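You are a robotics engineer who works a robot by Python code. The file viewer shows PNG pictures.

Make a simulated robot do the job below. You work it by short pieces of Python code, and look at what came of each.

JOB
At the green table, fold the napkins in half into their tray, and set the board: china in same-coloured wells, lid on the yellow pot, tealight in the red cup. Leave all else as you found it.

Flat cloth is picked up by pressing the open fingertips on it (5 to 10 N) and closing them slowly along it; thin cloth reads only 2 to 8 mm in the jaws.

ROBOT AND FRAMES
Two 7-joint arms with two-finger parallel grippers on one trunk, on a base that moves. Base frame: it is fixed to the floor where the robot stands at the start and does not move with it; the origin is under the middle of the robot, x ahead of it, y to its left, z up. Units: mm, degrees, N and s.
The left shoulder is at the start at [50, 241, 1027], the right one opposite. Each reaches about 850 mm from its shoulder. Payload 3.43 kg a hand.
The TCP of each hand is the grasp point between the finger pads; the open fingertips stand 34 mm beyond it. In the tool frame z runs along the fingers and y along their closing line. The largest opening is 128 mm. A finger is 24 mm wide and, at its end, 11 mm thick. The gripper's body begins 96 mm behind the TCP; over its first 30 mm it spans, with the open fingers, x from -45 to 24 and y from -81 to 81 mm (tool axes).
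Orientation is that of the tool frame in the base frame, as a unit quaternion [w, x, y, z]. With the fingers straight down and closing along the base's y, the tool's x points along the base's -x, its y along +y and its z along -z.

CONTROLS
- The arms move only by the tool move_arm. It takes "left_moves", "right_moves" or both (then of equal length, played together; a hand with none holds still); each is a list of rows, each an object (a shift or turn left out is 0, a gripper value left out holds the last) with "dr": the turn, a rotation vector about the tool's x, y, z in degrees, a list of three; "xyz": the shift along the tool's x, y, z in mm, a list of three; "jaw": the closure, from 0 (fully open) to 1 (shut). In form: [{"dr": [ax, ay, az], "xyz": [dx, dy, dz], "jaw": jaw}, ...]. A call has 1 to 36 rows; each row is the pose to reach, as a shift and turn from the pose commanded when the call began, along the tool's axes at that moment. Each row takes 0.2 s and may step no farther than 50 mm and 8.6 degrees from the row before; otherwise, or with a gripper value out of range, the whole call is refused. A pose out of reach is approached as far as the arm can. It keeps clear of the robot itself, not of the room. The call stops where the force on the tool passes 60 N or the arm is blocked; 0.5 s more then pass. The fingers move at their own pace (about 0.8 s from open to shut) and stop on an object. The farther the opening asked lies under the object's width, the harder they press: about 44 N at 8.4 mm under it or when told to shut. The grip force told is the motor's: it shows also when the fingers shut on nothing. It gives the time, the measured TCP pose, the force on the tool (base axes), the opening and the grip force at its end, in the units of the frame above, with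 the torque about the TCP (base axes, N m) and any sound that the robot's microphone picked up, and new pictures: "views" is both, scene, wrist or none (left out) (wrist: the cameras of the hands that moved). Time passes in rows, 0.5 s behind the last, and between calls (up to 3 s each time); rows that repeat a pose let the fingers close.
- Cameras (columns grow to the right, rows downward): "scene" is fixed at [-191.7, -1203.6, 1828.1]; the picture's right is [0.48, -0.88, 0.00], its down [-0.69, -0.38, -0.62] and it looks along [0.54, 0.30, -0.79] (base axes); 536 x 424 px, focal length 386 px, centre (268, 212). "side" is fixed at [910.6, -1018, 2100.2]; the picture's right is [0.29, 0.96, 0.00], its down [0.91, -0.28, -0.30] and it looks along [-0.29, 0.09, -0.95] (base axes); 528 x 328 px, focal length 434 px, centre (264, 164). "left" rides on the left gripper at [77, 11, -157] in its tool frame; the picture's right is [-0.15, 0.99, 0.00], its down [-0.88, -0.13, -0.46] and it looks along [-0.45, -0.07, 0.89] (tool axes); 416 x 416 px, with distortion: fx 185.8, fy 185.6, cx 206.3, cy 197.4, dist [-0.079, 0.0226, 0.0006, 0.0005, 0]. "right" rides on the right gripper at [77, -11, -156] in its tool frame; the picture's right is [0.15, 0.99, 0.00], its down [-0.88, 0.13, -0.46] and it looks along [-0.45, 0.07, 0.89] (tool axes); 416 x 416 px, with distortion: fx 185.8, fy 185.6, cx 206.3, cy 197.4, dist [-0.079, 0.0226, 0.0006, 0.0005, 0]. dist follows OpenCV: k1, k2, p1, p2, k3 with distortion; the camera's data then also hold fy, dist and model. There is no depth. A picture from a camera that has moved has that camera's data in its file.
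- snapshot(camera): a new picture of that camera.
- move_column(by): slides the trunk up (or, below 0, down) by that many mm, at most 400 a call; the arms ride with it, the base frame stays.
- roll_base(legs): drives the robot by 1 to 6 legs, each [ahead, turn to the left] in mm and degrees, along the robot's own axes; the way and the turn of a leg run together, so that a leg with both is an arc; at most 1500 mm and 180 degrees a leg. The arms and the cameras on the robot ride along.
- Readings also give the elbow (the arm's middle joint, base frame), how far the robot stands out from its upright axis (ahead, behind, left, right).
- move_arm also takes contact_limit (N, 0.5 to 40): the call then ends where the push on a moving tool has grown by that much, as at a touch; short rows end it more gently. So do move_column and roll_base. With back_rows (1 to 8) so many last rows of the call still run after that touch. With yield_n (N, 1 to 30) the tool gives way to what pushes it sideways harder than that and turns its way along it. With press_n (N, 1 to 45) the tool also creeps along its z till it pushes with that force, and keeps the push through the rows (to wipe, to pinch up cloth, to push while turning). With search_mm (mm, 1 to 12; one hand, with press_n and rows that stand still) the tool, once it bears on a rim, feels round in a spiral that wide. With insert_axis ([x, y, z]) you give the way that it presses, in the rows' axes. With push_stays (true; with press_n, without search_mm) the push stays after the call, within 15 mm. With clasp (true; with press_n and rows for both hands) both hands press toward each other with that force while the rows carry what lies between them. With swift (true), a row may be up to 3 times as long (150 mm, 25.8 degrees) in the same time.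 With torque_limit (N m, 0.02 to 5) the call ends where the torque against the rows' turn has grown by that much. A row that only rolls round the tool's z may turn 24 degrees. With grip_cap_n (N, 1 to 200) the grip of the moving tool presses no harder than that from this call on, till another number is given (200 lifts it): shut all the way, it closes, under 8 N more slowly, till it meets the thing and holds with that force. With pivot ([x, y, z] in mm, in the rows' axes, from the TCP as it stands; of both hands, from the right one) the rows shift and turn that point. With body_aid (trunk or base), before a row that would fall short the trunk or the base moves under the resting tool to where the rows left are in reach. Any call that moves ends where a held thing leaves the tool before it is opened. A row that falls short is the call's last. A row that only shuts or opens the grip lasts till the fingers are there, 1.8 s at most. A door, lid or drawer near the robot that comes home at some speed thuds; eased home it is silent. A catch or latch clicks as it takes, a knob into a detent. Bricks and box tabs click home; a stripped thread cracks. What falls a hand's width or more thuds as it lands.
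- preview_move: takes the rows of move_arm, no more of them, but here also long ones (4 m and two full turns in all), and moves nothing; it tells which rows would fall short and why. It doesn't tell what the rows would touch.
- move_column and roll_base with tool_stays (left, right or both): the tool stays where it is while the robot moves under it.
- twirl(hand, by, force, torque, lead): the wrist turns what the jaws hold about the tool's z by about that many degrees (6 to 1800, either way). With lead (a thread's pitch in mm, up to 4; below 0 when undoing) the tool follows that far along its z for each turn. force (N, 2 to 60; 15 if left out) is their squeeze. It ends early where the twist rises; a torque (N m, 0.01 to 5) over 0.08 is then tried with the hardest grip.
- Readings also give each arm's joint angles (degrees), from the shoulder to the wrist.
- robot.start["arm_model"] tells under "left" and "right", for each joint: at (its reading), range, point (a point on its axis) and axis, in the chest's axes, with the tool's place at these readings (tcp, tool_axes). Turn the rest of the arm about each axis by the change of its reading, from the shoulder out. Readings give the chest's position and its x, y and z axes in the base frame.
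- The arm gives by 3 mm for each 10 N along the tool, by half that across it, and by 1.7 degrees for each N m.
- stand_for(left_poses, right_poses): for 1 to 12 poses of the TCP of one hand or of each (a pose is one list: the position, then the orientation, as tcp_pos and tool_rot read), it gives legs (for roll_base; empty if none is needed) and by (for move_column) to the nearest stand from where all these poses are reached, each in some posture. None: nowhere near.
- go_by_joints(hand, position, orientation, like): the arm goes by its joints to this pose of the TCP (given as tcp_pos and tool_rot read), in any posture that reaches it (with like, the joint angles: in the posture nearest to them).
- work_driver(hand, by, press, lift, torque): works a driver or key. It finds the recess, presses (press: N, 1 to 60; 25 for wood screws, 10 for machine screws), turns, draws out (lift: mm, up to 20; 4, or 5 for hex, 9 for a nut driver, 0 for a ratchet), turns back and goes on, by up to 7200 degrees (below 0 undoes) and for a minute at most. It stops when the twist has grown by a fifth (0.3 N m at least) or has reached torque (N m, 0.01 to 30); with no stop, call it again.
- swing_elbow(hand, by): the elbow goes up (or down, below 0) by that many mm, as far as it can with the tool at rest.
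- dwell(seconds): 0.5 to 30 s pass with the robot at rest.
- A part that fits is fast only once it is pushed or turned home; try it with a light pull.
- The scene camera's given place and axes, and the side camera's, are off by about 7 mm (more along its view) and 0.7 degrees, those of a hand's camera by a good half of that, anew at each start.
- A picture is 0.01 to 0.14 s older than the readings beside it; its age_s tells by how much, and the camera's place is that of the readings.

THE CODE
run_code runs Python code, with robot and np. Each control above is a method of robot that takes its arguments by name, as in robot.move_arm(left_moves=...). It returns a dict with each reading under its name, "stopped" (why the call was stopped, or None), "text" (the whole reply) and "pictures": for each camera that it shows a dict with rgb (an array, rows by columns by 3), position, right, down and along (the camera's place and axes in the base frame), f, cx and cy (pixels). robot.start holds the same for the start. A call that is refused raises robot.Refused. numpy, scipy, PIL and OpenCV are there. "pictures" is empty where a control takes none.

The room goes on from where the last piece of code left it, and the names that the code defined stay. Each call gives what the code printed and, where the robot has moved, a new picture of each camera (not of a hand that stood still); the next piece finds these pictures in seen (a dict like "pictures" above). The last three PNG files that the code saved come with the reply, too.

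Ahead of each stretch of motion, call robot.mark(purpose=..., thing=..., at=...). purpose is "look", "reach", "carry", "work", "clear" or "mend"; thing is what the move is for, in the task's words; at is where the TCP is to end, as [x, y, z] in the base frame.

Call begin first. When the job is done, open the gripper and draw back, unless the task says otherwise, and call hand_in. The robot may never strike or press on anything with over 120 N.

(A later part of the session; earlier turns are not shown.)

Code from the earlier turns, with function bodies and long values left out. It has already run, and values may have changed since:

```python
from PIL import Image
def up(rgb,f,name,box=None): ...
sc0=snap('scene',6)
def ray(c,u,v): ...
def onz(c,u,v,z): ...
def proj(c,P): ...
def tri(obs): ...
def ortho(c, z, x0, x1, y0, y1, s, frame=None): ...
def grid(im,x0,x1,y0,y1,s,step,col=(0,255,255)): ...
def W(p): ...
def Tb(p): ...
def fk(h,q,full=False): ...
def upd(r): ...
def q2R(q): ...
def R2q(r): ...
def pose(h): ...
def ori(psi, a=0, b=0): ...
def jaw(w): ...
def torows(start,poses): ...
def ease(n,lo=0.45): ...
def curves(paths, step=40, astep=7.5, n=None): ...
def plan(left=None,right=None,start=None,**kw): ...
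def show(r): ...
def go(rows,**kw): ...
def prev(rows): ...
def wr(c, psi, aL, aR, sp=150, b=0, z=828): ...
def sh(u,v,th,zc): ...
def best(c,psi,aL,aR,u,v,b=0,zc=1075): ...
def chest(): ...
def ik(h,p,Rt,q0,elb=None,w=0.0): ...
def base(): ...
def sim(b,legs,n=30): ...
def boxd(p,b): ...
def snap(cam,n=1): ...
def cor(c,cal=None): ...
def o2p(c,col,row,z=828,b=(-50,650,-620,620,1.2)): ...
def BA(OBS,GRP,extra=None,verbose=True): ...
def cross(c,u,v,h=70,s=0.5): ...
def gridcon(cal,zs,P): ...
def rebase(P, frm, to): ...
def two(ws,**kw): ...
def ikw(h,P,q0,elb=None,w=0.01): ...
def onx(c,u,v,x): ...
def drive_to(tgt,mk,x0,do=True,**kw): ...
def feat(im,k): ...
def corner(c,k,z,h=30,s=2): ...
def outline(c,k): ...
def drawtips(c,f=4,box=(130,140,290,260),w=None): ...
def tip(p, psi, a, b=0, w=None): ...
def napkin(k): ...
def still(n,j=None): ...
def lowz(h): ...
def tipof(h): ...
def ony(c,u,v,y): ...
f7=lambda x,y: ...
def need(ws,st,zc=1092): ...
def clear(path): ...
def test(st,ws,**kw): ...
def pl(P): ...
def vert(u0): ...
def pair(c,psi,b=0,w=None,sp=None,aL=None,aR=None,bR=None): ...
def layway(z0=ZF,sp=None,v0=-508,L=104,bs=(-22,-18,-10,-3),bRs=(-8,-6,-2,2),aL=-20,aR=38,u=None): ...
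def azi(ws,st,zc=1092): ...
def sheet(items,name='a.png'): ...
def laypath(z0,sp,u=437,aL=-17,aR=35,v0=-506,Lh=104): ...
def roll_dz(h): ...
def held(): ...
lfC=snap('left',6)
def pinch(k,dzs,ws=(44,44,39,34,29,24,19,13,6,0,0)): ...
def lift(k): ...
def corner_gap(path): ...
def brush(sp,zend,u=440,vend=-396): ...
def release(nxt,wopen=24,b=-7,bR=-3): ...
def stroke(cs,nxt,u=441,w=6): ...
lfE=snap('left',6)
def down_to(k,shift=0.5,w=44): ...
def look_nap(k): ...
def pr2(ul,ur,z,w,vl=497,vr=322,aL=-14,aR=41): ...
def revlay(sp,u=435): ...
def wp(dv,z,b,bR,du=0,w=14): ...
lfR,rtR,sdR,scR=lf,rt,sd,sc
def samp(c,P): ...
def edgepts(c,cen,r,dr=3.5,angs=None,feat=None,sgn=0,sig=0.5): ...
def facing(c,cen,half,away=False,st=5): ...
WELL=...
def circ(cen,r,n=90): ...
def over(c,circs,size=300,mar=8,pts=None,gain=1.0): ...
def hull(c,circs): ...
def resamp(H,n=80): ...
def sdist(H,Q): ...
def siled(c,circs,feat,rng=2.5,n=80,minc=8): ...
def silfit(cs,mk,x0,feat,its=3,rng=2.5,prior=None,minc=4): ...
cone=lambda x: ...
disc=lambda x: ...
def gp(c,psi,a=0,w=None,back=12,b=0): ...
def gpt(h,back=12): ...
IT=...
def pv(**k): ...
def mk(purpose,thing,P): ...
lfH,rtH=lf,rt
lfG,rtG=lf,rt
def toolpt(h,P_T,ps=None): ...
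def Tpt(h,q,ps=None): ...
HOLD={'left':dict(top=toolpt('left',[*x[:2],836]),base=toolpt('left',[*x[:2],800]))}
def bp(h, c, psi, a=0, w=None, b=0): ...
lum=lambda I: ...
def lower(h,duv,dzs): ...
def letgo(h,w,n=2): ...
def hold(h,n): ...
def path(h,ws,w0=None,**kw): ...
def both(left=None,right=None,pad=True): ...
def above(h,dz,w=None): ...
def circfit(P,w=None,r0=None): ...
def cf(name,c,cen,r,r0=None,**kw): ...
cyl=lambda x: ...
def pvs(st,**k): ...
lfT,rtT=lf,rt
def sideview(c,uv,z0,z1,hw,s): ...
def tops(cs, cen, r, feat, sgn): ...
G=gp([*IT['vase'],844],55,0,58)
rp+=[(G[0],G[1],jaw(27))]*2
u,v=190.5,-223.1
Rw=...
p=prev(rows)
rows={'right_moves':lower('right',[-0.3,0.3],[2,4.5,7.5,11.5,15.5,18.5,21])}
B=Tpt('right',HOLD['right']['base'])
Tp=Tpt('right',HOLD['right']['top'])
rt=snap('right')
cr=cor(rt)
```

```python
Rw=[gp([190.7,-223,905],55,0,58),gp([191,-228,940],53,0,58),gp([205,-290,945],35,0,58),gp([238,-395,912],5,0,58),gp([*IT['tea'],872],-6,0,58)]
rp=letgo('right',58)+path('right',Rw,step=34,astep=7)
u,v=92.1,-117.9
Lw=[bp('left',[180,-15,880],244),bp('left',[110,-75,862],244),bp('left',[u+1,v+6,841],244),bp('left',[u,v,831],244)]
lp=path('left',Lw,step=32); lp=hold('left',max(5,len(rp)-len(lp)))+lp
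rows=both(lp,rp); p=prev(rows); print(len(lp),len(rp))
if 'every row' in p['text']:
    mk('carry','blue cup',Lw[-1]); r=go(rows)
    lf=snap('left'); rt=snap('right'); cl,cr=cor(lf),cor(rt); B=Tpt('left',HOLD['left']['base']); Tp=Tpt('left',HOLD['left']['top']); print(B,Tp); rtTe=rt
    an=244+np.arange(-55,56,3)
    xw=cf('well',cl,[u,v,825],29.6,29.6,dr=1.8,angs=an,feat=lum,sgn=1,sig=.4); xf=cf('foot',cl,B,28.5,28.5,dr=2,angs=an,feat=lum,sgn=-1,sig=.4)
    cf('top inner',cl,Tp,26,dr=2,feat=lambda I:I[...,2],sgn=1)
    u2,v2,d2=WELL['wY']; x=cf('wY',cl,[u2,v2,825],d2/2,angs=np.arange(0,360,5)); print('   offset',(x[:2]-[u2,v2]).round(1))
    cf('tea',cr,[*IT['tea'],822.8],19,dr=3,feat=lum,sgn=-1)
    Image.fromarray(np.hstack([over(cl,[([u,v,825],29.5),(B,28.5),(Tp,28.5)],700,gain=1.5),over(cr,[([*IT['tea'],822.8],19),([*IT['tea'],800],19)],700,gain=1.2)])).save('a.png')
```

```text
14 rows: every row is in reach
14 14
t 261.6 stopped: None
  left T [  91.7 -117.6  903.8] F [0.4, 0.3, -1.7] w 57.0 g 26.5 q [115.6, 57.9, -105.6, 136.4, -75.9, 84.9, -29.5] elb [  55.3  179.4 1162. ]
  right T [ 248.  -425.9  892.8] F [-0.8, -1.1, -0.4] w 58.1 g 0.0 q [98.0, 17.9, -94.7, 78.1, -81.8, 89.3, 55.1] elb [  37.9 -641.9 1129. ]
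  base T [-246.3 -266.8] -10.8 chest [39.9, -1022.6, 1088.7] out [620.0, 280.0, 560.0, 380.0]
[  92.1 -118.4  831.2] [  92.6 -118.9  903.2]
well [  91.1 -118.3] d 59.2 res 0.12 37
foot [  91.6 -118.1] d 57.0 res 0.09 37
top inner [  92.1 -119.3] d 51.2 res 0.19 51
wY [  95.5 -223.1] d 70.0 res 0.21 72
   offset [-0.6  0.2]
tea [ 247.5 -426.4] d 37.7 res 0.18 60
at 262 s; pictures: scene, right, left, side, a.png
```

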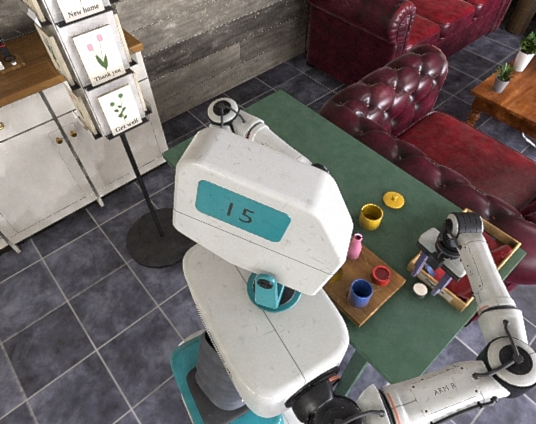

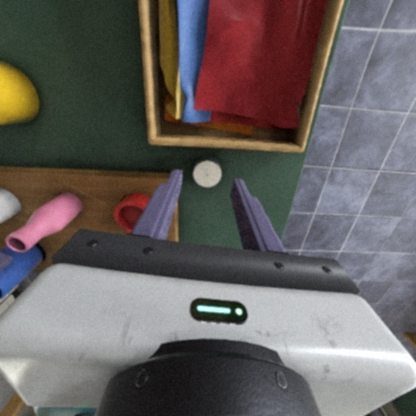

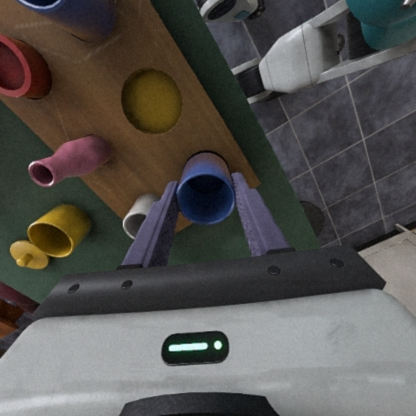

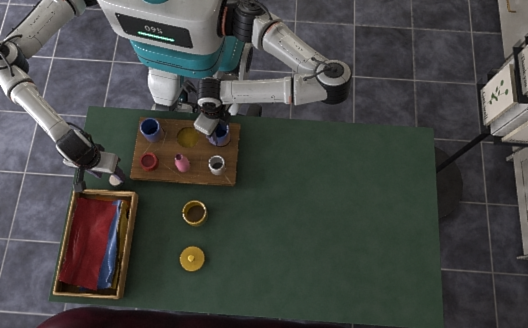

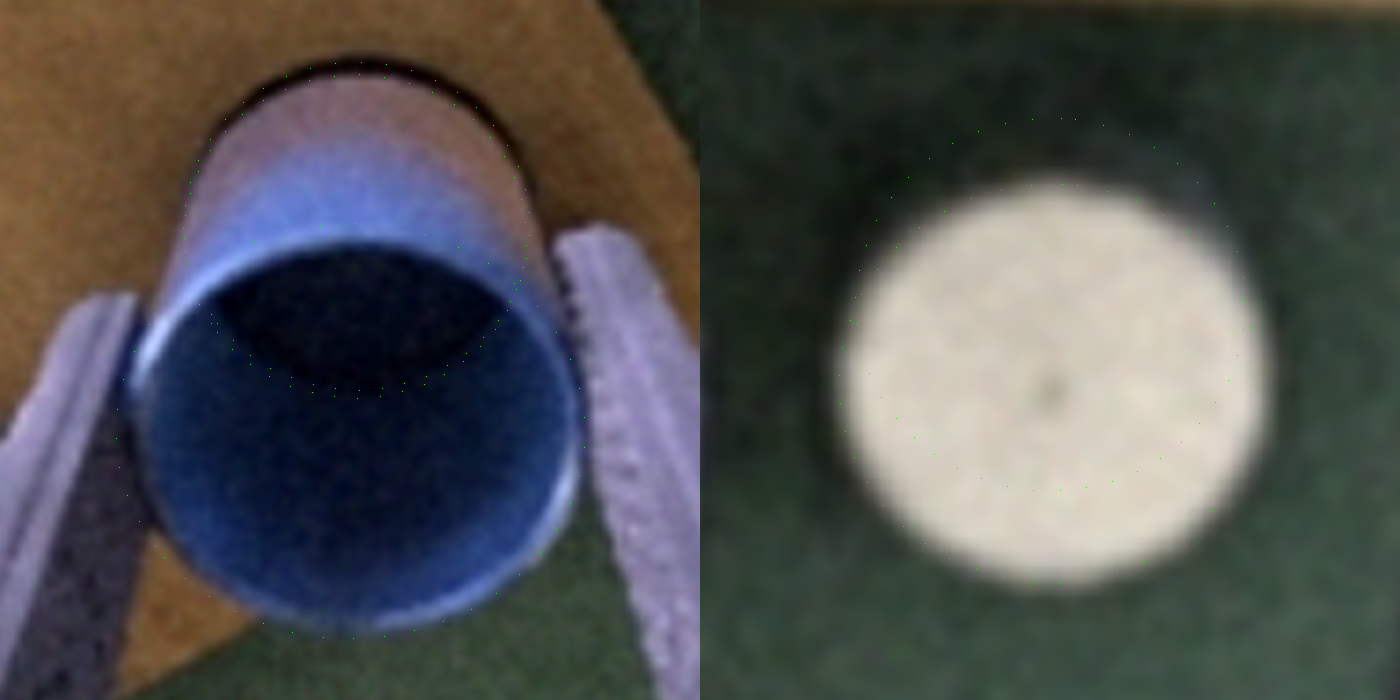

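```python
rows={'left_moves':lower('left',[-0.5,0.0],[1.5,4,7,11,15,18.3,20.8])}
robot.mark(purpose='carry',thing='blue cup',at=[float(x) for x in pose('left')[0]+[0,0,-17.3]])
r=go(rows,contact_limit=7)
B=Tpt('left',HOLD['left']['base']); Tp=Tpt('left',HOLD['left']['top']); print(B,Tp)
lf=snap('left'); cl=cor(lf); sd=snap('side')
cf('top inner',cl,Tp,26,dr=2,feat=lambda I:I[...,2],sgn=1)
Image.fromarray(np.hstack([over(cl,[([u-.5,v,825],29.5),(Tp,28.5)],500,gain=1.5),over(cor(sd),[([*IT['pot'],852],33.5),([*IT['pot'],800],33.5)],500,gain=1.3),over(cor(sd),[([*IT['lid'],808],35)],500,gain=1.3)])).save('a.png')
```

```text
t 263.7 stopped: stopped in row 7 (left hand): the force on the tool changed by as much as was asked; the commanded pose now lies on the row's line, as far along as the tool got
  left T [  91.1 -117.3  886.9] F [-0.7, 0.9, 0.7] w 57.0 g 26.3 q [113.1, 57.9, -106.8, 137.1, -79.3, 83.4, -28.7] elb [  58.5  179.5 1154. ]
  right T [ 248.  -425.7  893.1] F [-0.9, -0.4, -2.6] w 58.1 g 0.0 q [98.1, 17.8, -94.7, 78.1, -81.8, 89.3, 55.1] elb [  37.9 -641.9 1129. ]
  base T [-246.3 -266.8] -10.8 chest [39.8, -1022.6, 1088.7] out [620.0, 280.0, 560.0, 380.0]
[  91.4 -118.   814.3] [  92.  -118.7  886.3]
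top inner [  91.5 -118.9] d 51.3 res 0.17 48
at 264 s; pictures: scene, left, side, a.png
```

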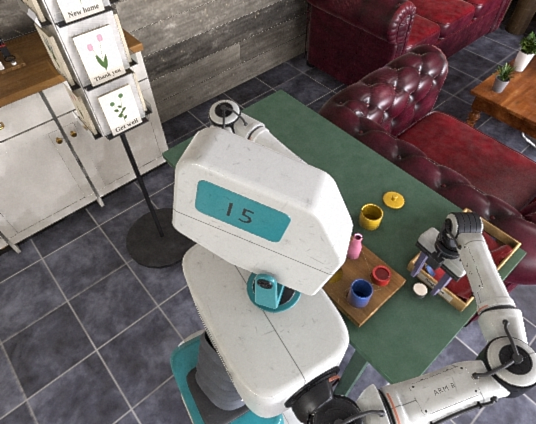

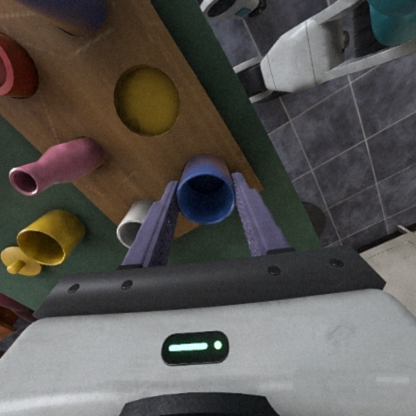

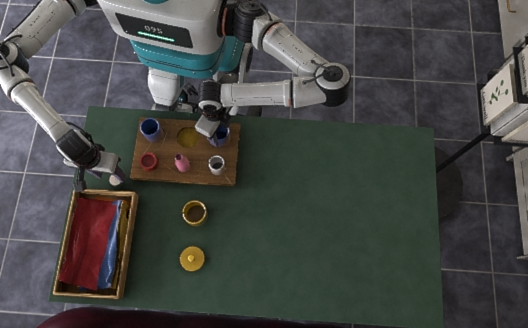

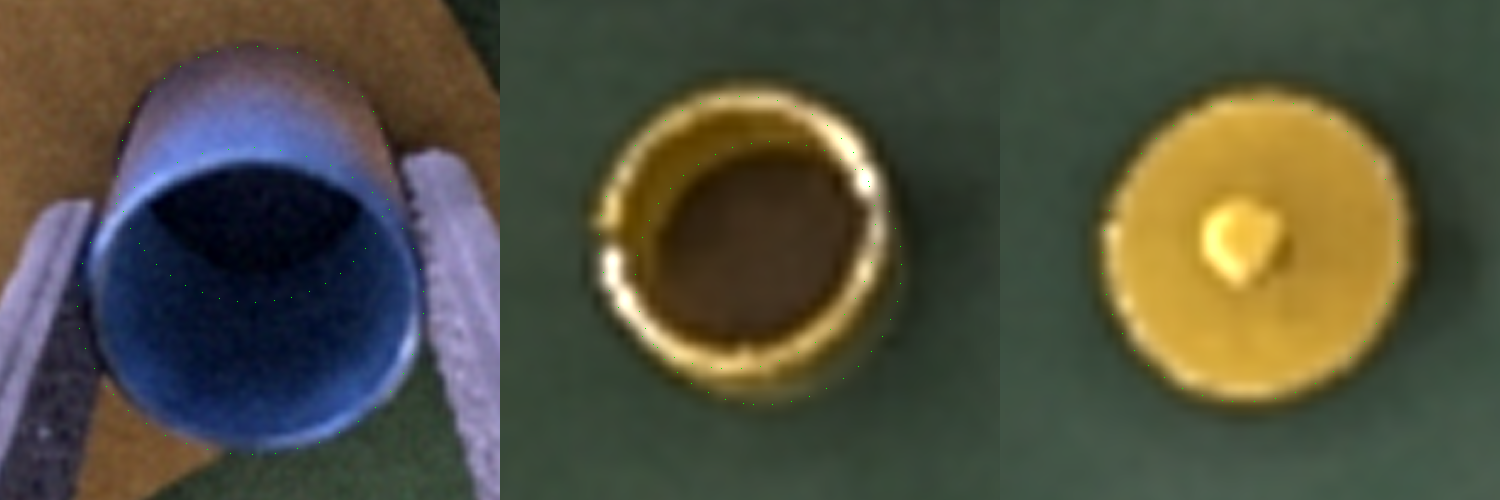

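```python
Lw=[gp([91.5,-117.5,902],244,0,74),gp([125,-113,928],241,0,86),gp([230,-122,930],233,0,90),gp([315,-160,912],226,0,90),gp([*IT['pot'],893],225,0,90)]
lp=letgo('left',74)+path('left',Lw,step=32,astep=7)
rows=both(lp,None); p=prev(rows)
if 'every row' in p['text']:
    mk('reach','yellow pot',Lw[-1]); r=go(rows)
    lf=snap('left'); cl=cor(lf); lfP=lf; print(gpt('left'))
    x=cf('pot outer',cl,[*IT['pot'],852],33.5,dr=3,feat=lambda I:I[...,0],sgn=-1,angs=facing(cl,[*IT['pot'],852],110,away=True))
    x1=cf('pot inner',cl,[*IT['pot'],852],30.5,dr=2.5,feat=lambda I:I[...,0],sgn=1)
    x2=cf('pot foot',cl,[*IT['pot'],800],33.5,33.5,dr=2.5,feat=lambda I:I[...,0],sgn=-1,angs=225+np.arange(-60,61,3))
    Image.fromarray(over(cl,[([*IT['pot'],852],33.5),([*IT['pot'],800],33.5)],700,gain=1.3)).save('a.png')
```

```text
13 rows: every row is in reach
t 267.2 stopped: None
  left T [ 337.  -169.4  916.1] F [-0.4, 1.4, 0.3] w 90.2 g 0.0 q [104.9, 31.4, -103.1, 74.2, -76.3, 88.1, -82.9] elb [ 135.3   55.7 1155. ]
  right T [ 248.1 -425.4  893.2] F [-1.1, -1.4, -1.0] w 58.1 g 0.2 q [98.1, 17.8, -94.7, 78.1, -81.9, 89.3, 55.1] elb [  37.9 -641.9 1129. ]
  base T [-246.3 -266.8] -10.8 chest [39.9, -1022.6, 1088.8] out [620.0, 280.0, 460.0, 380.0]
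[ 337.1 -169.5  894.1]
pot outer [ 336.2 -171.2] d 67.1 res 0.18 45
pot inner [ 336.2 -171.4] d 61.5 res 0.16 60
pot foot [ 336.2 -170.9] d 67.0 res 0.13 41
at 267 s; pictures: scene, left, side, a.png
```

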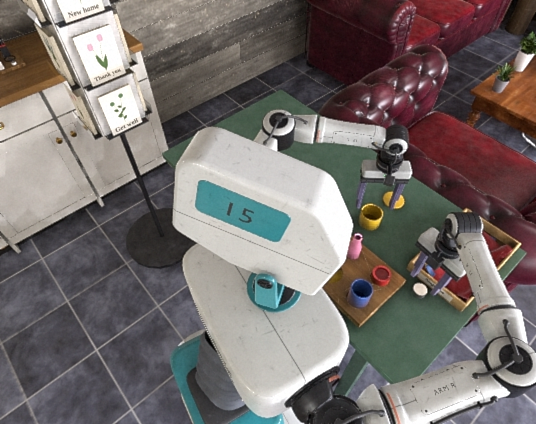

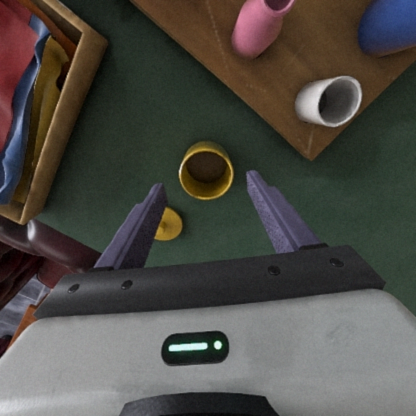

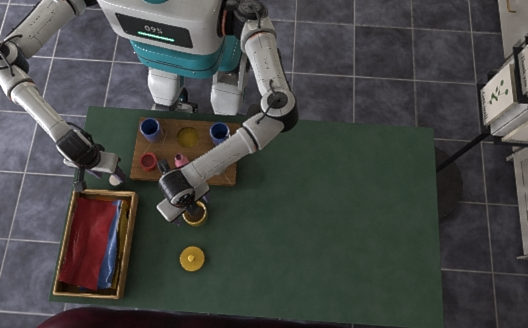

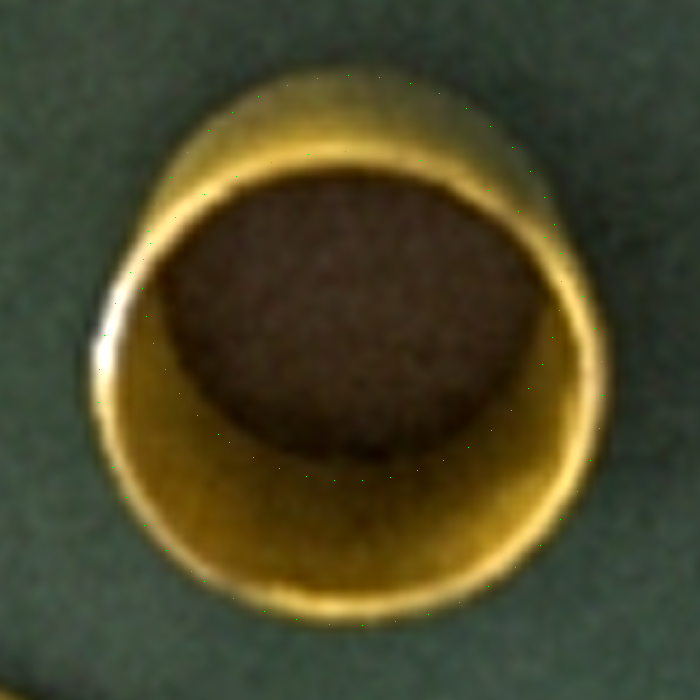

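```python
G=gp([336.2,-170.5,832],225,0,86)
lp=path('left',[G],step=17); lp+=[G]; lp+=[(G[0],G[1],jaw(55))]*2
rows=both(lp,None); p=prev(rows)
if 'every row' in p['text']:
    mk('reach','yellow pot',G); r=go(rows,grip_cap_n=30)
    lf=snap('left'); cl=cor(lf); lfP2=lf; print(gpt('left'))
    x1=cf('pot inner',cl,[336.2,-171,852],30.5,dr=2.5,feat=lambda I:I[...,0],sgn=1)
    x2=cf('pot foot',cl,[336.2,-171,800],33.5,33.5,dr=2.5,feat=lambda I:I[...,0],sgn=-1,angs=225+np.arange(-60,61,3))
    HOLD['left']=dict(top=toolpt('left',[*x1[:2],852]),base=toolpt('left',[*((x1[:2]+x2[:2])/2),800])); print(HOLD['left'])
    Image.fromarray(over(cl,[([*x1[:2],852],33.5),([*x2[:2],800],33.5)],600,gain=1.3)).save('a.png')
```

```text
7 rows: every row is in reach
t 270.0 stopped: None
  left T [ 335.8 -170.5  853.8] F [-0.6, -0.4, 1.7] w 67.0 g 26.3 q [99.1, 31.2, -105.0, 75.4, -80.1, 82.4, -82.1] elb [ 140.4   53.5 1127. ]
  right T [ 248.1 -425.6  893.2] F [-1.1, -1.4, -1.0] w 58.1 g 0.0 q [98.1, 17.8, -94.7, 78.1, -81.8, 89.3, 55.1] elb [  37.9 -641.9 1129. ]
  base T [-246.3 -266.8] -10.8 chest [39.9, -1022.7, 1088.8] out [620.0, 280.0, 460.0, 380.0]
[ 335.9 -170.4  831.8]
pot inner [ 336.4 -171.7] d 61.7 res 0.2 57
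pot foot [ 336.2 -171.1] d 67.0 res 0.14 41
{'top': array([ 0.4, -1.2,  1.8]), 'base': array([ 0.5, -1.2, 53.8])}
at 270 s; pictures: scene, left, side, a.png
```

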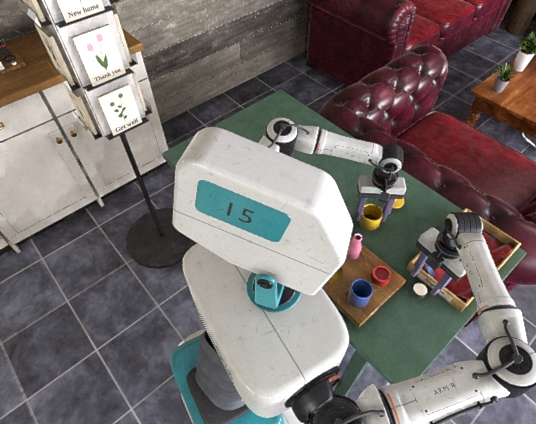

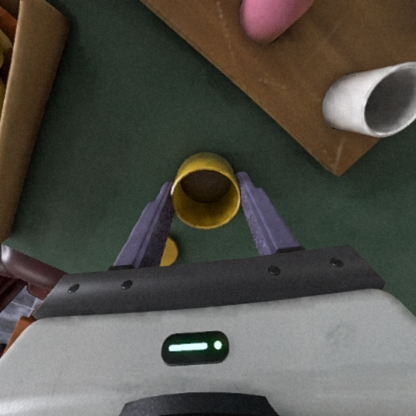

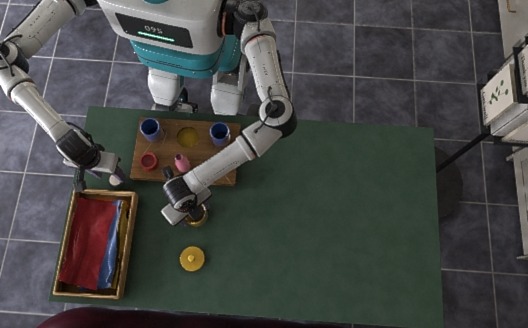

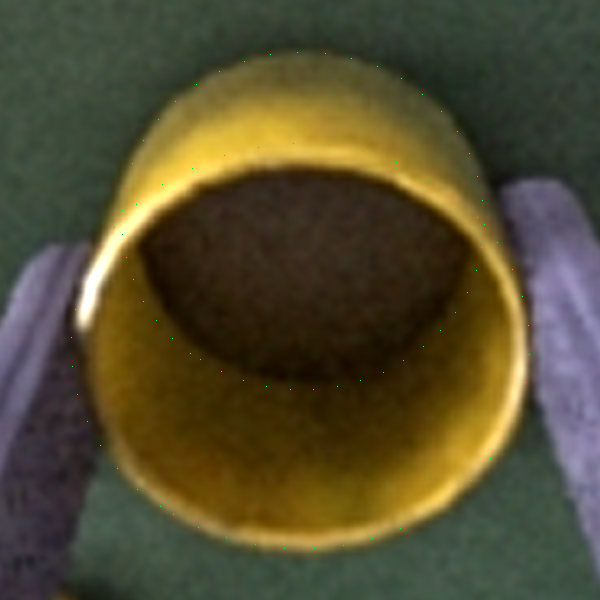

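```python
u,v=95.6,-223.1
Lw=[bp('left',[331,-171,855],225),bp('left',[285,-174,918],225),bp('left',[190,-186,932],225),bp('left',[116,-210,922],225),bp('left',[u+1,v+0.5,878],225),bp('left',[u,v,831],225)]
rows=plan(left=Lw,step=32); p=prev(rows)
pp=np.array([Tb(x[0]+x[1].apply(HOLD['left']['base'])) for x in path('left',Lw,step=8)])
for nm,(c,rr,zt) in dict(vase=((191,-223),19,914),white=((189,-118),23,875),blue1=((92,-118),29,887),blue2=((92,-328),29,887)).items():
    print(nm,np.min(np.maximum(np.linalg.norm(pp[:,:2]-c,axis=1)-rr-33.5,pp[:,2]-zt)).round())
if 'every row' in p['text']:
    mk('carry','yellow pot',Lw[-1]); r=go(rows)
    lf=snap('left'); cl=cor(lf); B=Tpt('left',HOLD['left']['base']); Tp=Tpt('left',HOLD['left']['top']); print(B,Tp)
    an=225+np.arange(-55,56,3)
    xw=cf('well',cl,[u,v,825],35,35,dr=1.8,angs=an,feat=lum,sgn=1,sig=.4); xf=cf('foot',cl,B,33.5,33.5,dr=2,angs=an,feat=lum,sgn=-1,sig=.4)
    cf('top inner',cl,Tp,30.7,dr=2,feat=lambda I:I[...,0],sgn=1)
    Image.fromarray(over(cl,[([u,v,825],35),(B,33.5),(Tp,33.5)],700,gain=1.5)).save('a.png')
```

```text
14 rows: every row is in reach
vase 12.0
white 46.0
blue1 33.0
blue2 42.0
t 273.2 stopped: None
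  left T [  94.9 -221.1  884.7] F [0.3, -0.1, -1.9] w 67.0 g 27.0 q [110.5, 34.7, -104.2, 126.8, -77.9, 78.1, -35.8] elb [ 121.9   74.2 1177. ]
  right T [ 248.1 -425.5  893.2] F [-1.4, -2.3, -3.0] w 58.1 g 0.0 q [98.1, 17.8, -94.7, 78.1, -81.8, 89.3, 55.1] elb [  37.9 -641.9 1129. ]
  base T [-246.3 -266.8] -10.8 chest [40.0, -1022.6, 1088.6] out [620.0, 280.0, 470.0, 380.0]
[  95.6 -222.6  830.9] [  95.5 -222.3  882.9]
well [  95.3 -223. ] d 70.0 res 0.1 37
foot [  95.3 -222.1] d 67.0 res 0.14 37
top inner [  95.6 -222.4] d 61.7 res 0.19 54
at 273 s; pictures: scene, left, side, a.png
```

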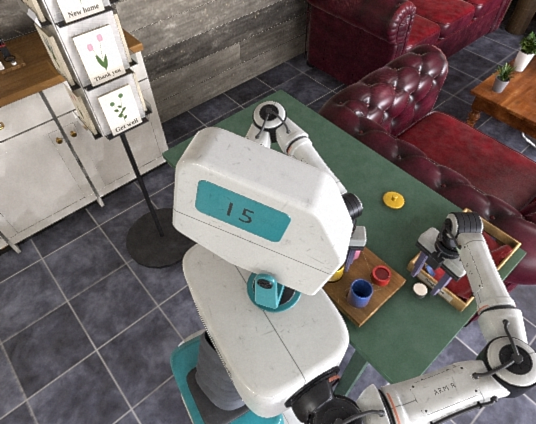

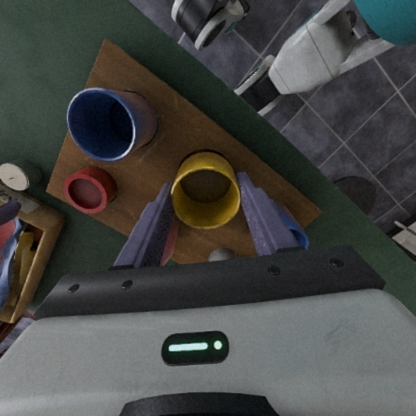

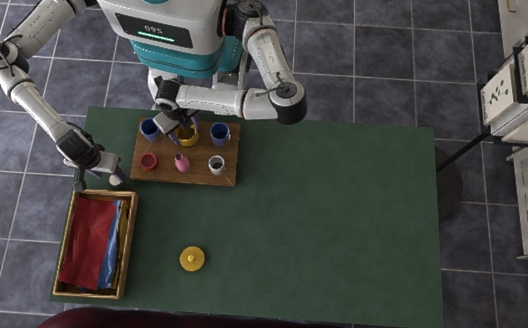

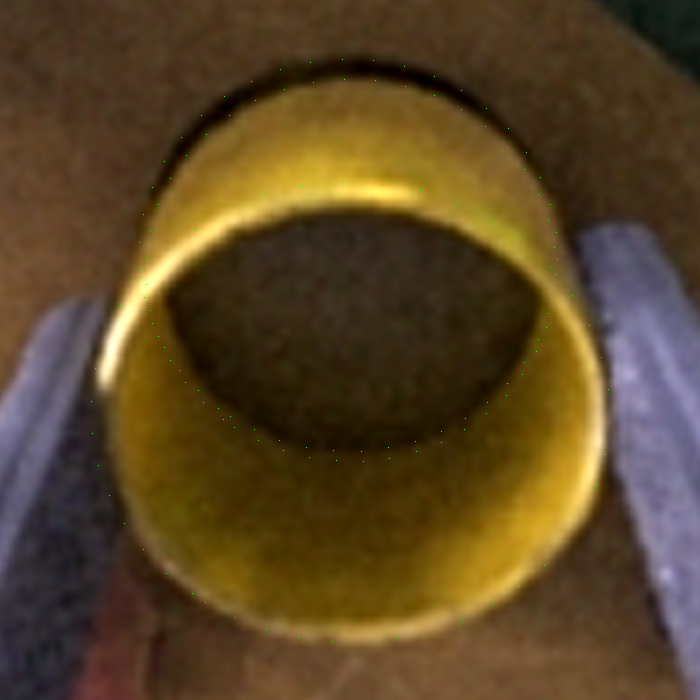

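```python
rows={'left_moves':lower('left',[0.0,-0.8],[1.5,4,7,11,15,18,20.5])}
robot.mark(purpose='carry',thing='yellow pot',at=[float(x) for x in pose('left')[0]+[0,0,-17]])
r=go(rows,contact_limit=7)
B=Tpt('left',HOLD['left']['base']); Tp=Tpt('left',HOLD['left']['top']); print(B,Tp)
lf=snap('left'); cl=cor(lf); lfP3=lf
xp=cf('top inner',cl,Tp,30.7,dr=2,feat=lambda I:I[...,0],sgn=1); POT=np.r_[xp[:2],Tp[2]]
vs=[lfG,lfH,lfE,lfC,lfT,rtR]
print('disc',silfit([cor(c) for c in vs],disc,[466.4,-168.3,808,70],lambda I:I[...,0]))
def sv2(c):
    return sideview(cor(c),IT['lid'],770,870,42,3.6)
Image.fromarray(np.hstack([sv2(c) for c in (lfG,lfT,lfP3 if 0 else lfH,sc0,rtR)])).save('a.png')
Image.fromarray(np.hstack([over(cor(c),[([*IT['lid'],808],35),([*IT['lid'],826],8)],500,gain=1.2) for c in (lfG,lfT,lfH)])).save('b.png')
```

```text
t 275.3 stopped: stopped in row 7 (left hand): the force on the tool changed by as much as was asked; the commanded pose now lies on the row's line, as far along as the tool got
  left T [  95.5 -221.4  868.4] F [-0.2, -0.4, 1.3] w 67.0 g 26.1 q [108.5, 34.3, -105.6, 126.9, -80.7, 76.9, -35.2] elb [ 126.1   71.5 1168. ]
  right T [ 248.  -425.7  893. ] F [-1.3, -2.6, -2.2] w 58.1 g 0.1 q [98.1, 17.8, -94.7, 78.1, -81.8, 89.3, 55.1] elb [  37.9 -641.9 1129. ]
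  base T [-246.3 -266.8] -10.8 chest [39.8, -1022.7, 1088.5] out [620.0, 280.0, 460.0, 380.0]
[  96.1 -222.8  814.6] [  96.  -222.6  866.6]
top inner [  95.9 -222.8] d 61.5 res 0.2 54
disc (array([ 466.1, -168.5,  808.1,   71. ]), [(80, 0.2), (80, 0.2), (80, 0.2), (80, 0.2), (80, 0.3), (80, 0.5)])
at 275 s; pictures: scene, left, side, a.png, b.png
```

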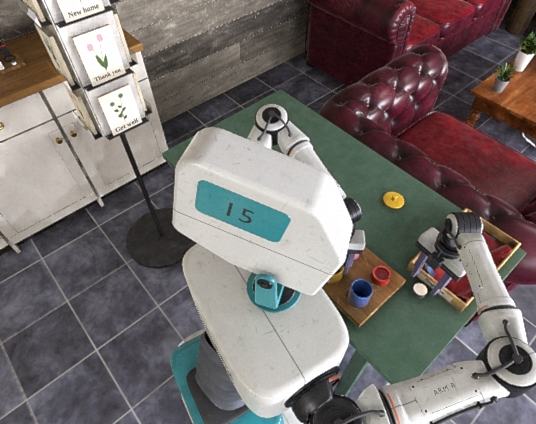

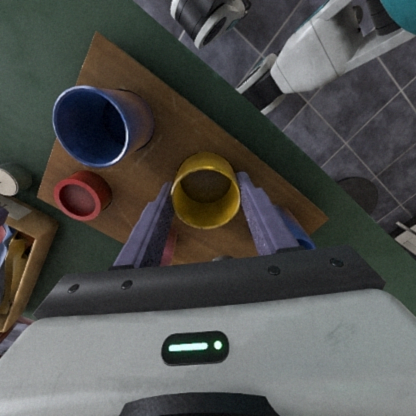

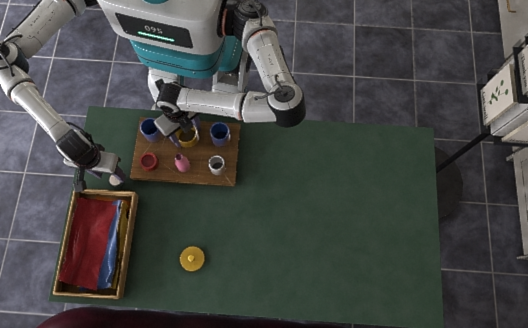

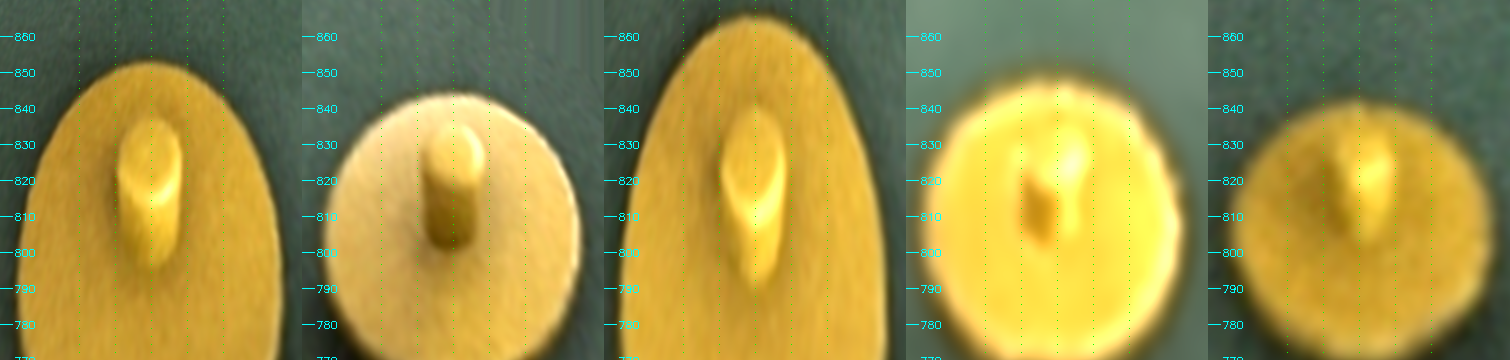

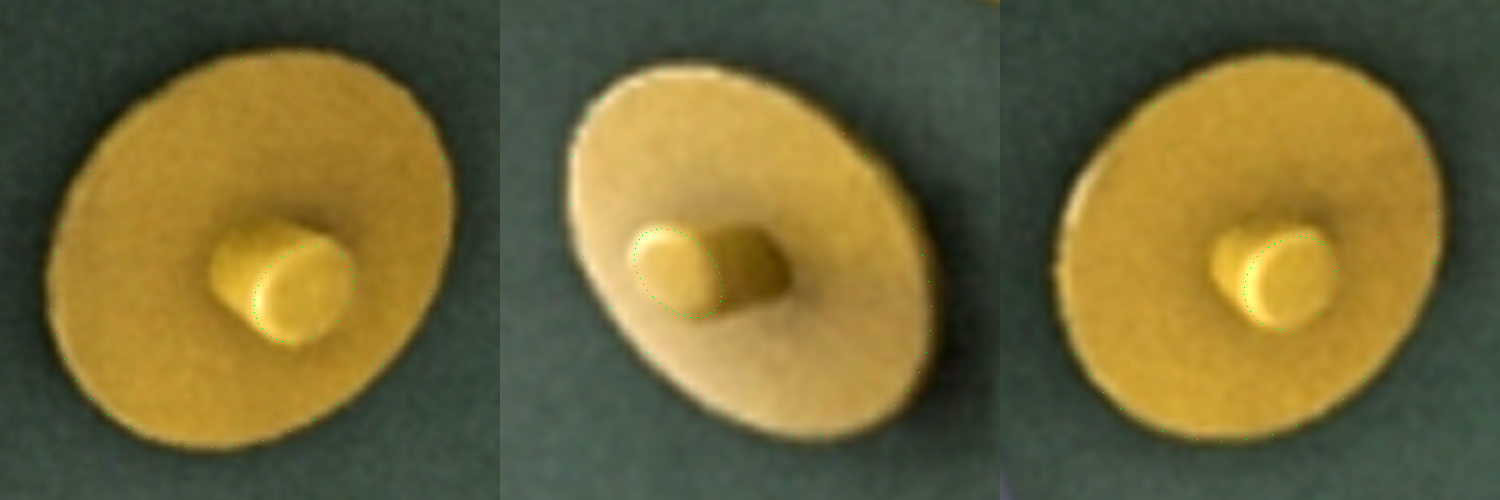

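```python
IT['lid']=[466.1,-168.4]
Lw=[gp([95.6,-221.5,895],225,0,84),gp([112,-212,935],224,-1,84),gp([200,-185,945],219,-4,46),gp([370,-170,915],209,-10,46),gp([455,-168.4,878],205,-13,46),gp([*IT['lid'],858],205,-13,46)]
lp=letgo('left',84)+path('left',Lw,step=34,astep=7)
rows=both(lp,None); p=prev(rows)
pv(left=Lw+[gp([*IT['lid'],826],205,-13),gp([330,-172,930],212,-13),gp([110,-215,950],220,-13),gp([96,-223,888],220,-13)])
if 'every row' in p['text']:
    mk('reach','lid',Lw[-1]); r=go(rows)
    lf=snap('left'); cl=cor(lf); lfL=lf; print(gpt('left'))
    x=cf('disc',cl,[*IT['lid'],808],35.3,dr=3,feat=lambda I:I[...,0],sgn=-1)
    Image.fromarray(over(cl,[([*IT['lid'],808],35.3),([*IT['lid'],826.5],8)],700,gain=1.1)).save('a.png')
```

```text
17 rows: every row is in reach
every row is in reach
t 279.4 stopped: None
  left T [ 461.3 -170.9  878.8] F [0.7, -0.5, 0.3] w 45.9 g 0.1 q [96.5, 13.9, -104.0, 38.9, -87.5, 80.8, -119.5] elb [ 156.2  -39.  1119. ]
  right T [ 248.  -425.5  893.3] F [0.0, -2.0, -1.4] w 58.1 g 0.0 q [98.1, 17.8, -94.7, 78.1, -81.8, 89.3, 55.1] elb [  37.9 -641.9 1129. ]
  base T [-246.3 -266.8] -10.8 chest [39.8, -1022.6, 1088.7] out [720.0, 280.0, 360.0, 380.0]
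[ 465.7 -168.8  857.3]
disc [ 466.5 -168.6] d 70.6 res 0.14 58
at 279 s; pictures: scene, left, side, a.png
```

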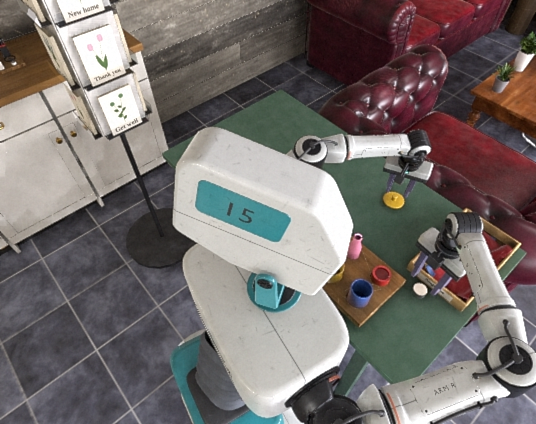

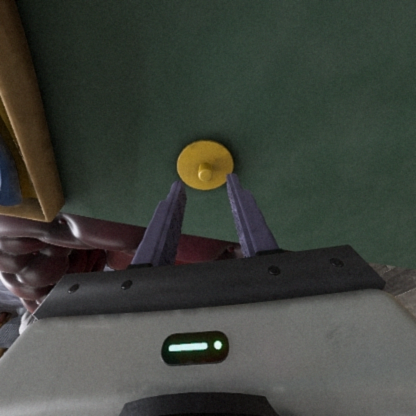

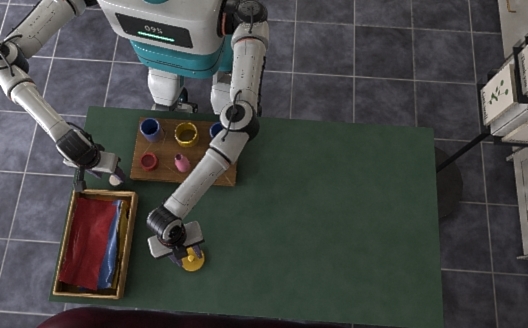

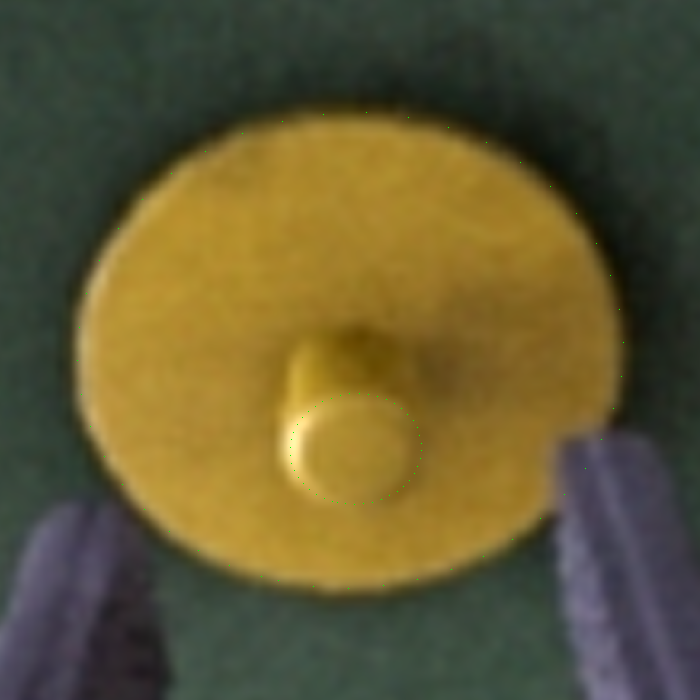

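```python
G=gp([465.8,-168.2,826.5],205,-13,38)
lp=path('left',[G],step=12); lp+=[G]; lp+=[(G[0],G[1],jaw(4))]*2
rows=both(lp,None); p=prev(rows)
if 'every row' in p['text']:
    mk('reach','lid',G); r=go(rows,grip_cap_n=30)
    lf=snap('left'); cl=cor(lf); lfL2=lf; print(gpt('left'),lowz('left'))
    x=cf('disc',cl,[466.4,-168.5,808],35.3,dr=3,feat=lambda I:I[...,0],sgn=-1,angs=205+np.arange(-115,116,5))
    HOLD['left']=dict(top=toolpt('left',[*x[:2],808]),base=toolpt('left',[*x[:2],800])); print(HOLD['left'])
    Image.fromarray(over(cl,[([*x[:2],808],35.3),([*x[:2],826.5],8)],700,gain=1.1)).save('a.png')
```

```text
6 rows: every row is in reach
t 282.0 stopped: None
  left T [ 461.7 -170.7  848.1] F [0.5, -0.5, 0.8] w 16.2 g 26.6 q [93.8, 13.8, -104.8, 39.5, -88.8, 77.9, -118.3] elb [ 156.2  -39.  1104. ]
  right T [ 248.1 -425.6  893.1] F [-0.1, -2.1, -1.4] w 58.1 g 0.0 q [98.1, 17.8, -94.7, 78.1, -81.8, 89.3, 55.1] elb [  37.9 -641.9 1129. ]
  base T [-246.3 -266.8] -10.8 chest [39.9, -1022.7, 1088.7] out [720.0, 280.0, 360.0, 380.0]
[ 466.2 -168.5  826.7] 812.1767097966729
disc [ 466.5 -169.5] d 70.5 res 0.3 47
{'top': array([ 4.5, -1.2, 40.1]), 'base': array([ 6.4, -1.2, 47.9])}
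at 282 s; pictures: scene, left, side, a.png
```

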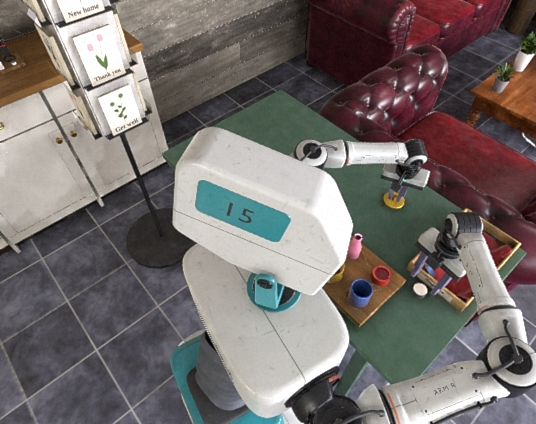

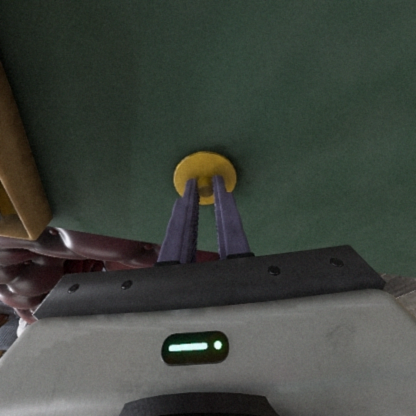

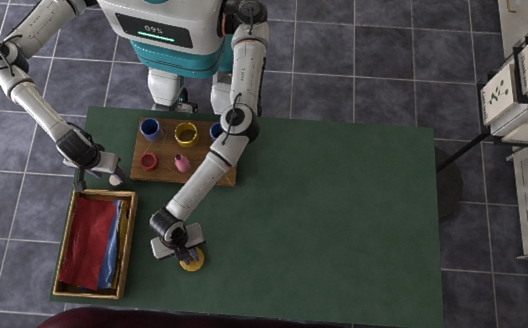

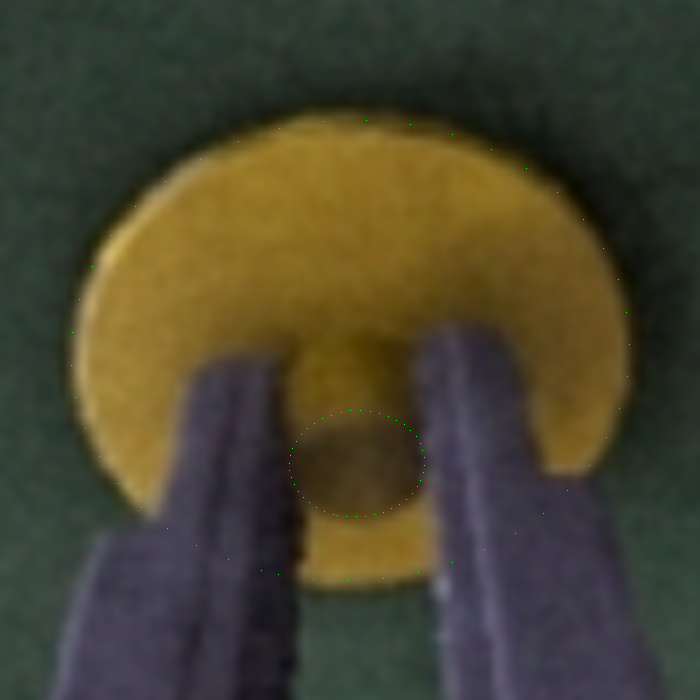

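```python
u,v=POT[:2]; print(POT)
Lw=[bp('left',[460,-169,835],205,-13),bp('left',[380,-169,895],208,-13),bp('left',[265,-172,930],213,-13),bp('left',[175,-186,933],217,-13),bp('left',[112,-214,918],220,-13),bp('left',[u+1,v+0.5,892],220,-13),bp('left',[u,v,874.5],220,-13)]
rows=plan(left=Lw,step=33); p=prev(rows)
pp=np.array([Tb(x[0]+x[1].apply(HOLD['left']['base'])) for x in path('left',Lw,step=8)])
for nm,(c,rr,zt) in dict(vase=((191,-223),19,914),white=((189,-118),23,875),blue1=((92,-118),29,887),blue2=((92,-328),29,887)).items():
    print(nm,np.min(np.maximum(np.linalg.norm(pp[:,:2]-c,axis=1)-rr-35.5,pp[:,2]-zt)).round())
if 'every row' in p['text']:
    mk('carry','lid',Lw[-1]); r=go(rows)
    lf=snap('left'); cl=cor(lf); lfL3=lf; B=Tpt('left',HOLD['left']['base']); Tp=Tpt('left',HOLD['left']['top']); print(B,Tp)
    x=cf('disc',cl,Tp,35.3,dr=2,feat=lambda I:I[...,0],sgn=-1,angs=220+np.arange(-115,116,5))
    Image.fromarray(np.hstack([over(cl,[([u,v,866.4],33.5),([u,v,866.4],30.7),(Tp,35.3)],750,gain=1.4),over(cl,[([u,v,866.4],.1),([u,v,866.4+1e-3],.1)],750,mar=45,gain=1.4)])).save('a.png')
```

```text
[  95.9 -222.8  866.6]
15 rows: every row is in reach
vase 12.0
white 51.0
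blue1 33.0
blue2 41.0
t 285.4 stopped: None
  left T [  91.6 -224.8  922.7] F [0.2, -0.5, 0.0] w 16.2 g 26.5 q [117.1, 25.3, -101.2, 127.2, -76.5, 87.2, -31.3] elb [ 121.5   27.  1217. ]
  right T [ 248.1 -425.5  893.2] F [-1.5, -1.3, -1.4] w 58.1 g 0.0 q [98.1, 17.8, -94.7, 78.1, -81.8, 89.3, 55.1] elb [  37.9 -641.9 1129. ]
  base T [-246.3 -266.8] -10.8 chest [40.0, -1022.7, 1088.5] out [620.0, 280.0, 420.0, 380.0]
[  95.8 -223.1  874.6] [  95.8 -223.   882.6]
disc [  95.2 -223.2] d 70.5 res 0.25 46
at 285 s; pictures: scene, left, side, a.png
```

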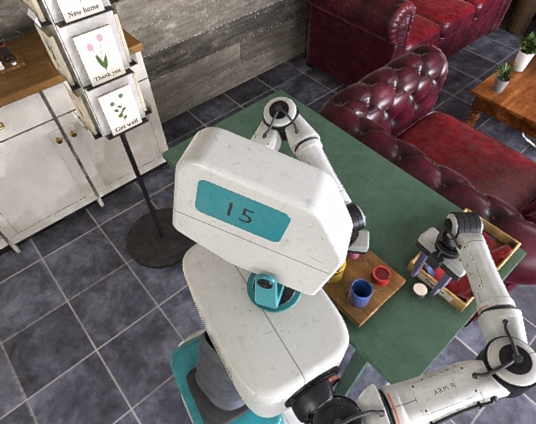

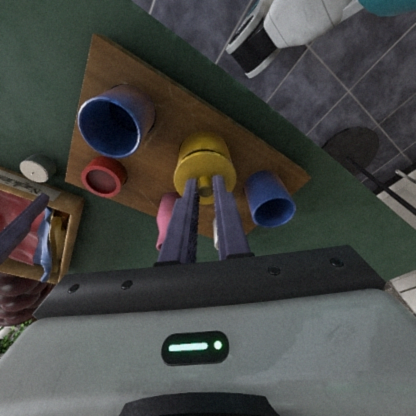

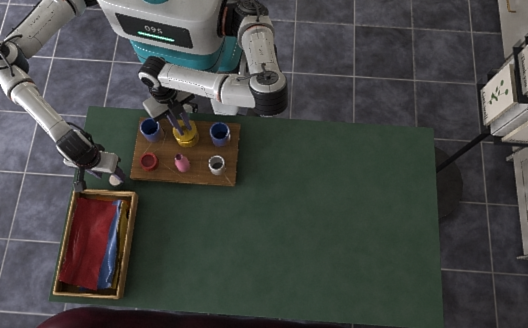

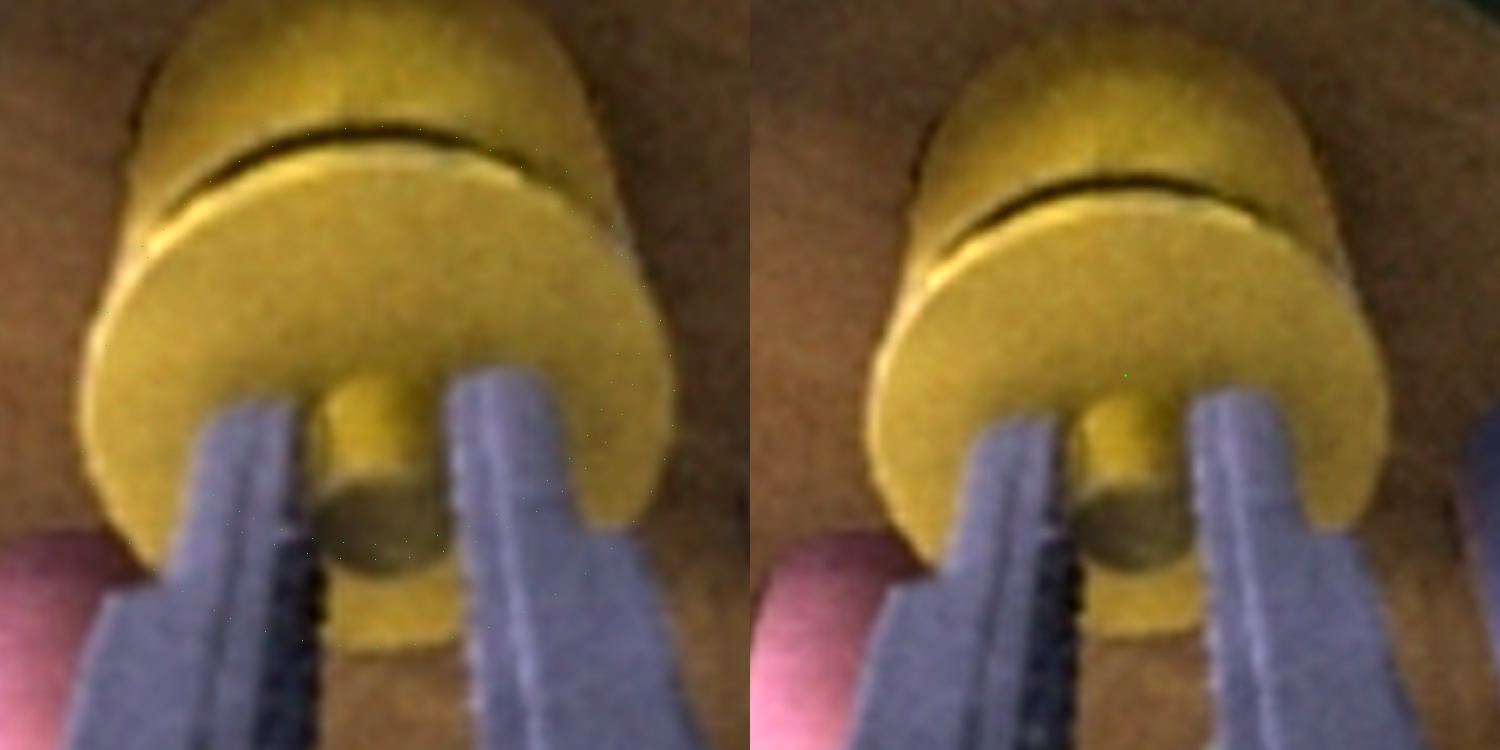

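```python
xr=cf('rim inner',cl,[u,v,866.4],30.7,30.75,dr=1.8,angs=220+np.arange(-50,46,3),feat=lambda I:I[...,0],sgn=1,sig=.4)
xd=cf('disc',cl,Tp,35.3,35.25,dr=2,feat=lambda I:I[...,0],sgn=-1,angs=np.r_[220+np.arange(-115,-69,4),220+np.arange(70,116,4),40+np.arange(-12,13,3),220+np.arange(-40,41,6)])
duv=np.clip(((xr[:2]+POT[:2])/2-(xd[:2]+B[:2])/2),-1.2,1.2); print(duv)
rows={'left_moves':lower('left',duv,[2,4.5,7,9.5,12,14.5,17,19])}
robot.mark(purpose='carry',thing='lid',at=[float(x) for x in pose('left')[0]+[0,0,-14]])
r=go(rows,contact_limit=7)
lf=snap('left'); cl=cor(lf); lfL4=lf; B=Tpt('left',HOLD['left']['base']); Tp=Tpt('left',HOLD['left']['top']); print(B,Tp)
x=cf('disc',cl,Tp,35.3,dr=2,feat=lambda I:I[...,0],sgn=-1,angs=220+np.arange(-115,116,5))
sd=snap('side'); sc=snap('scene')
Image.fromarray(np.hstack([over(cl,[([u,v,825],35),(Tp,35.3)],750,gain=1.4),over(cor(snap('right')),[([u,v,825],35),(Tp,35.3)],750,gain=1.2)])).save('a.png')
```

```text
rim inner [  95.6 -223.4] d 61.5 res 0.13 30
disc [  95.4 -223.1] d 70.5 res 0.25 46
[ 0.2 -0. ]
t 287.8 stopped: stopped in row 8 (left hand): the force on the tool changed by as much as was asked; the commanded pose now lies on the row's line, as far along as the tool got
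  left T [  92.1 -225.8  907.7] F [0.7, 0.5, 0.6] w 16.2 g 26.0 q [115.4, 24.7, -102.7, 127.6, -79.1, 86.1, -30.2] elb [ 126.1   23.4 1209. ]
  right T [ 248.1 -425.6  893.1] F [-1.9, -1.4, -2.0] w 58.1 g 0.0 q [98.1, 17.8, -94.7, 78.1, -81.8, 89.3, 55.1] elb [  37.9 -641.9 1129. ]
  base T [-246.3 -266.8] -10.8 chest [39.8, -1022.7, 1088.5] out [620.0, 280.0, 410.0, 380.0]
[  96.4 -224.   859.6] [  96.4 -223.9  867.6]
disc [  96.7 -223.3] d 70.6 res 0.15 46
at 288 s; pictures: scene, left, side, a.png
```

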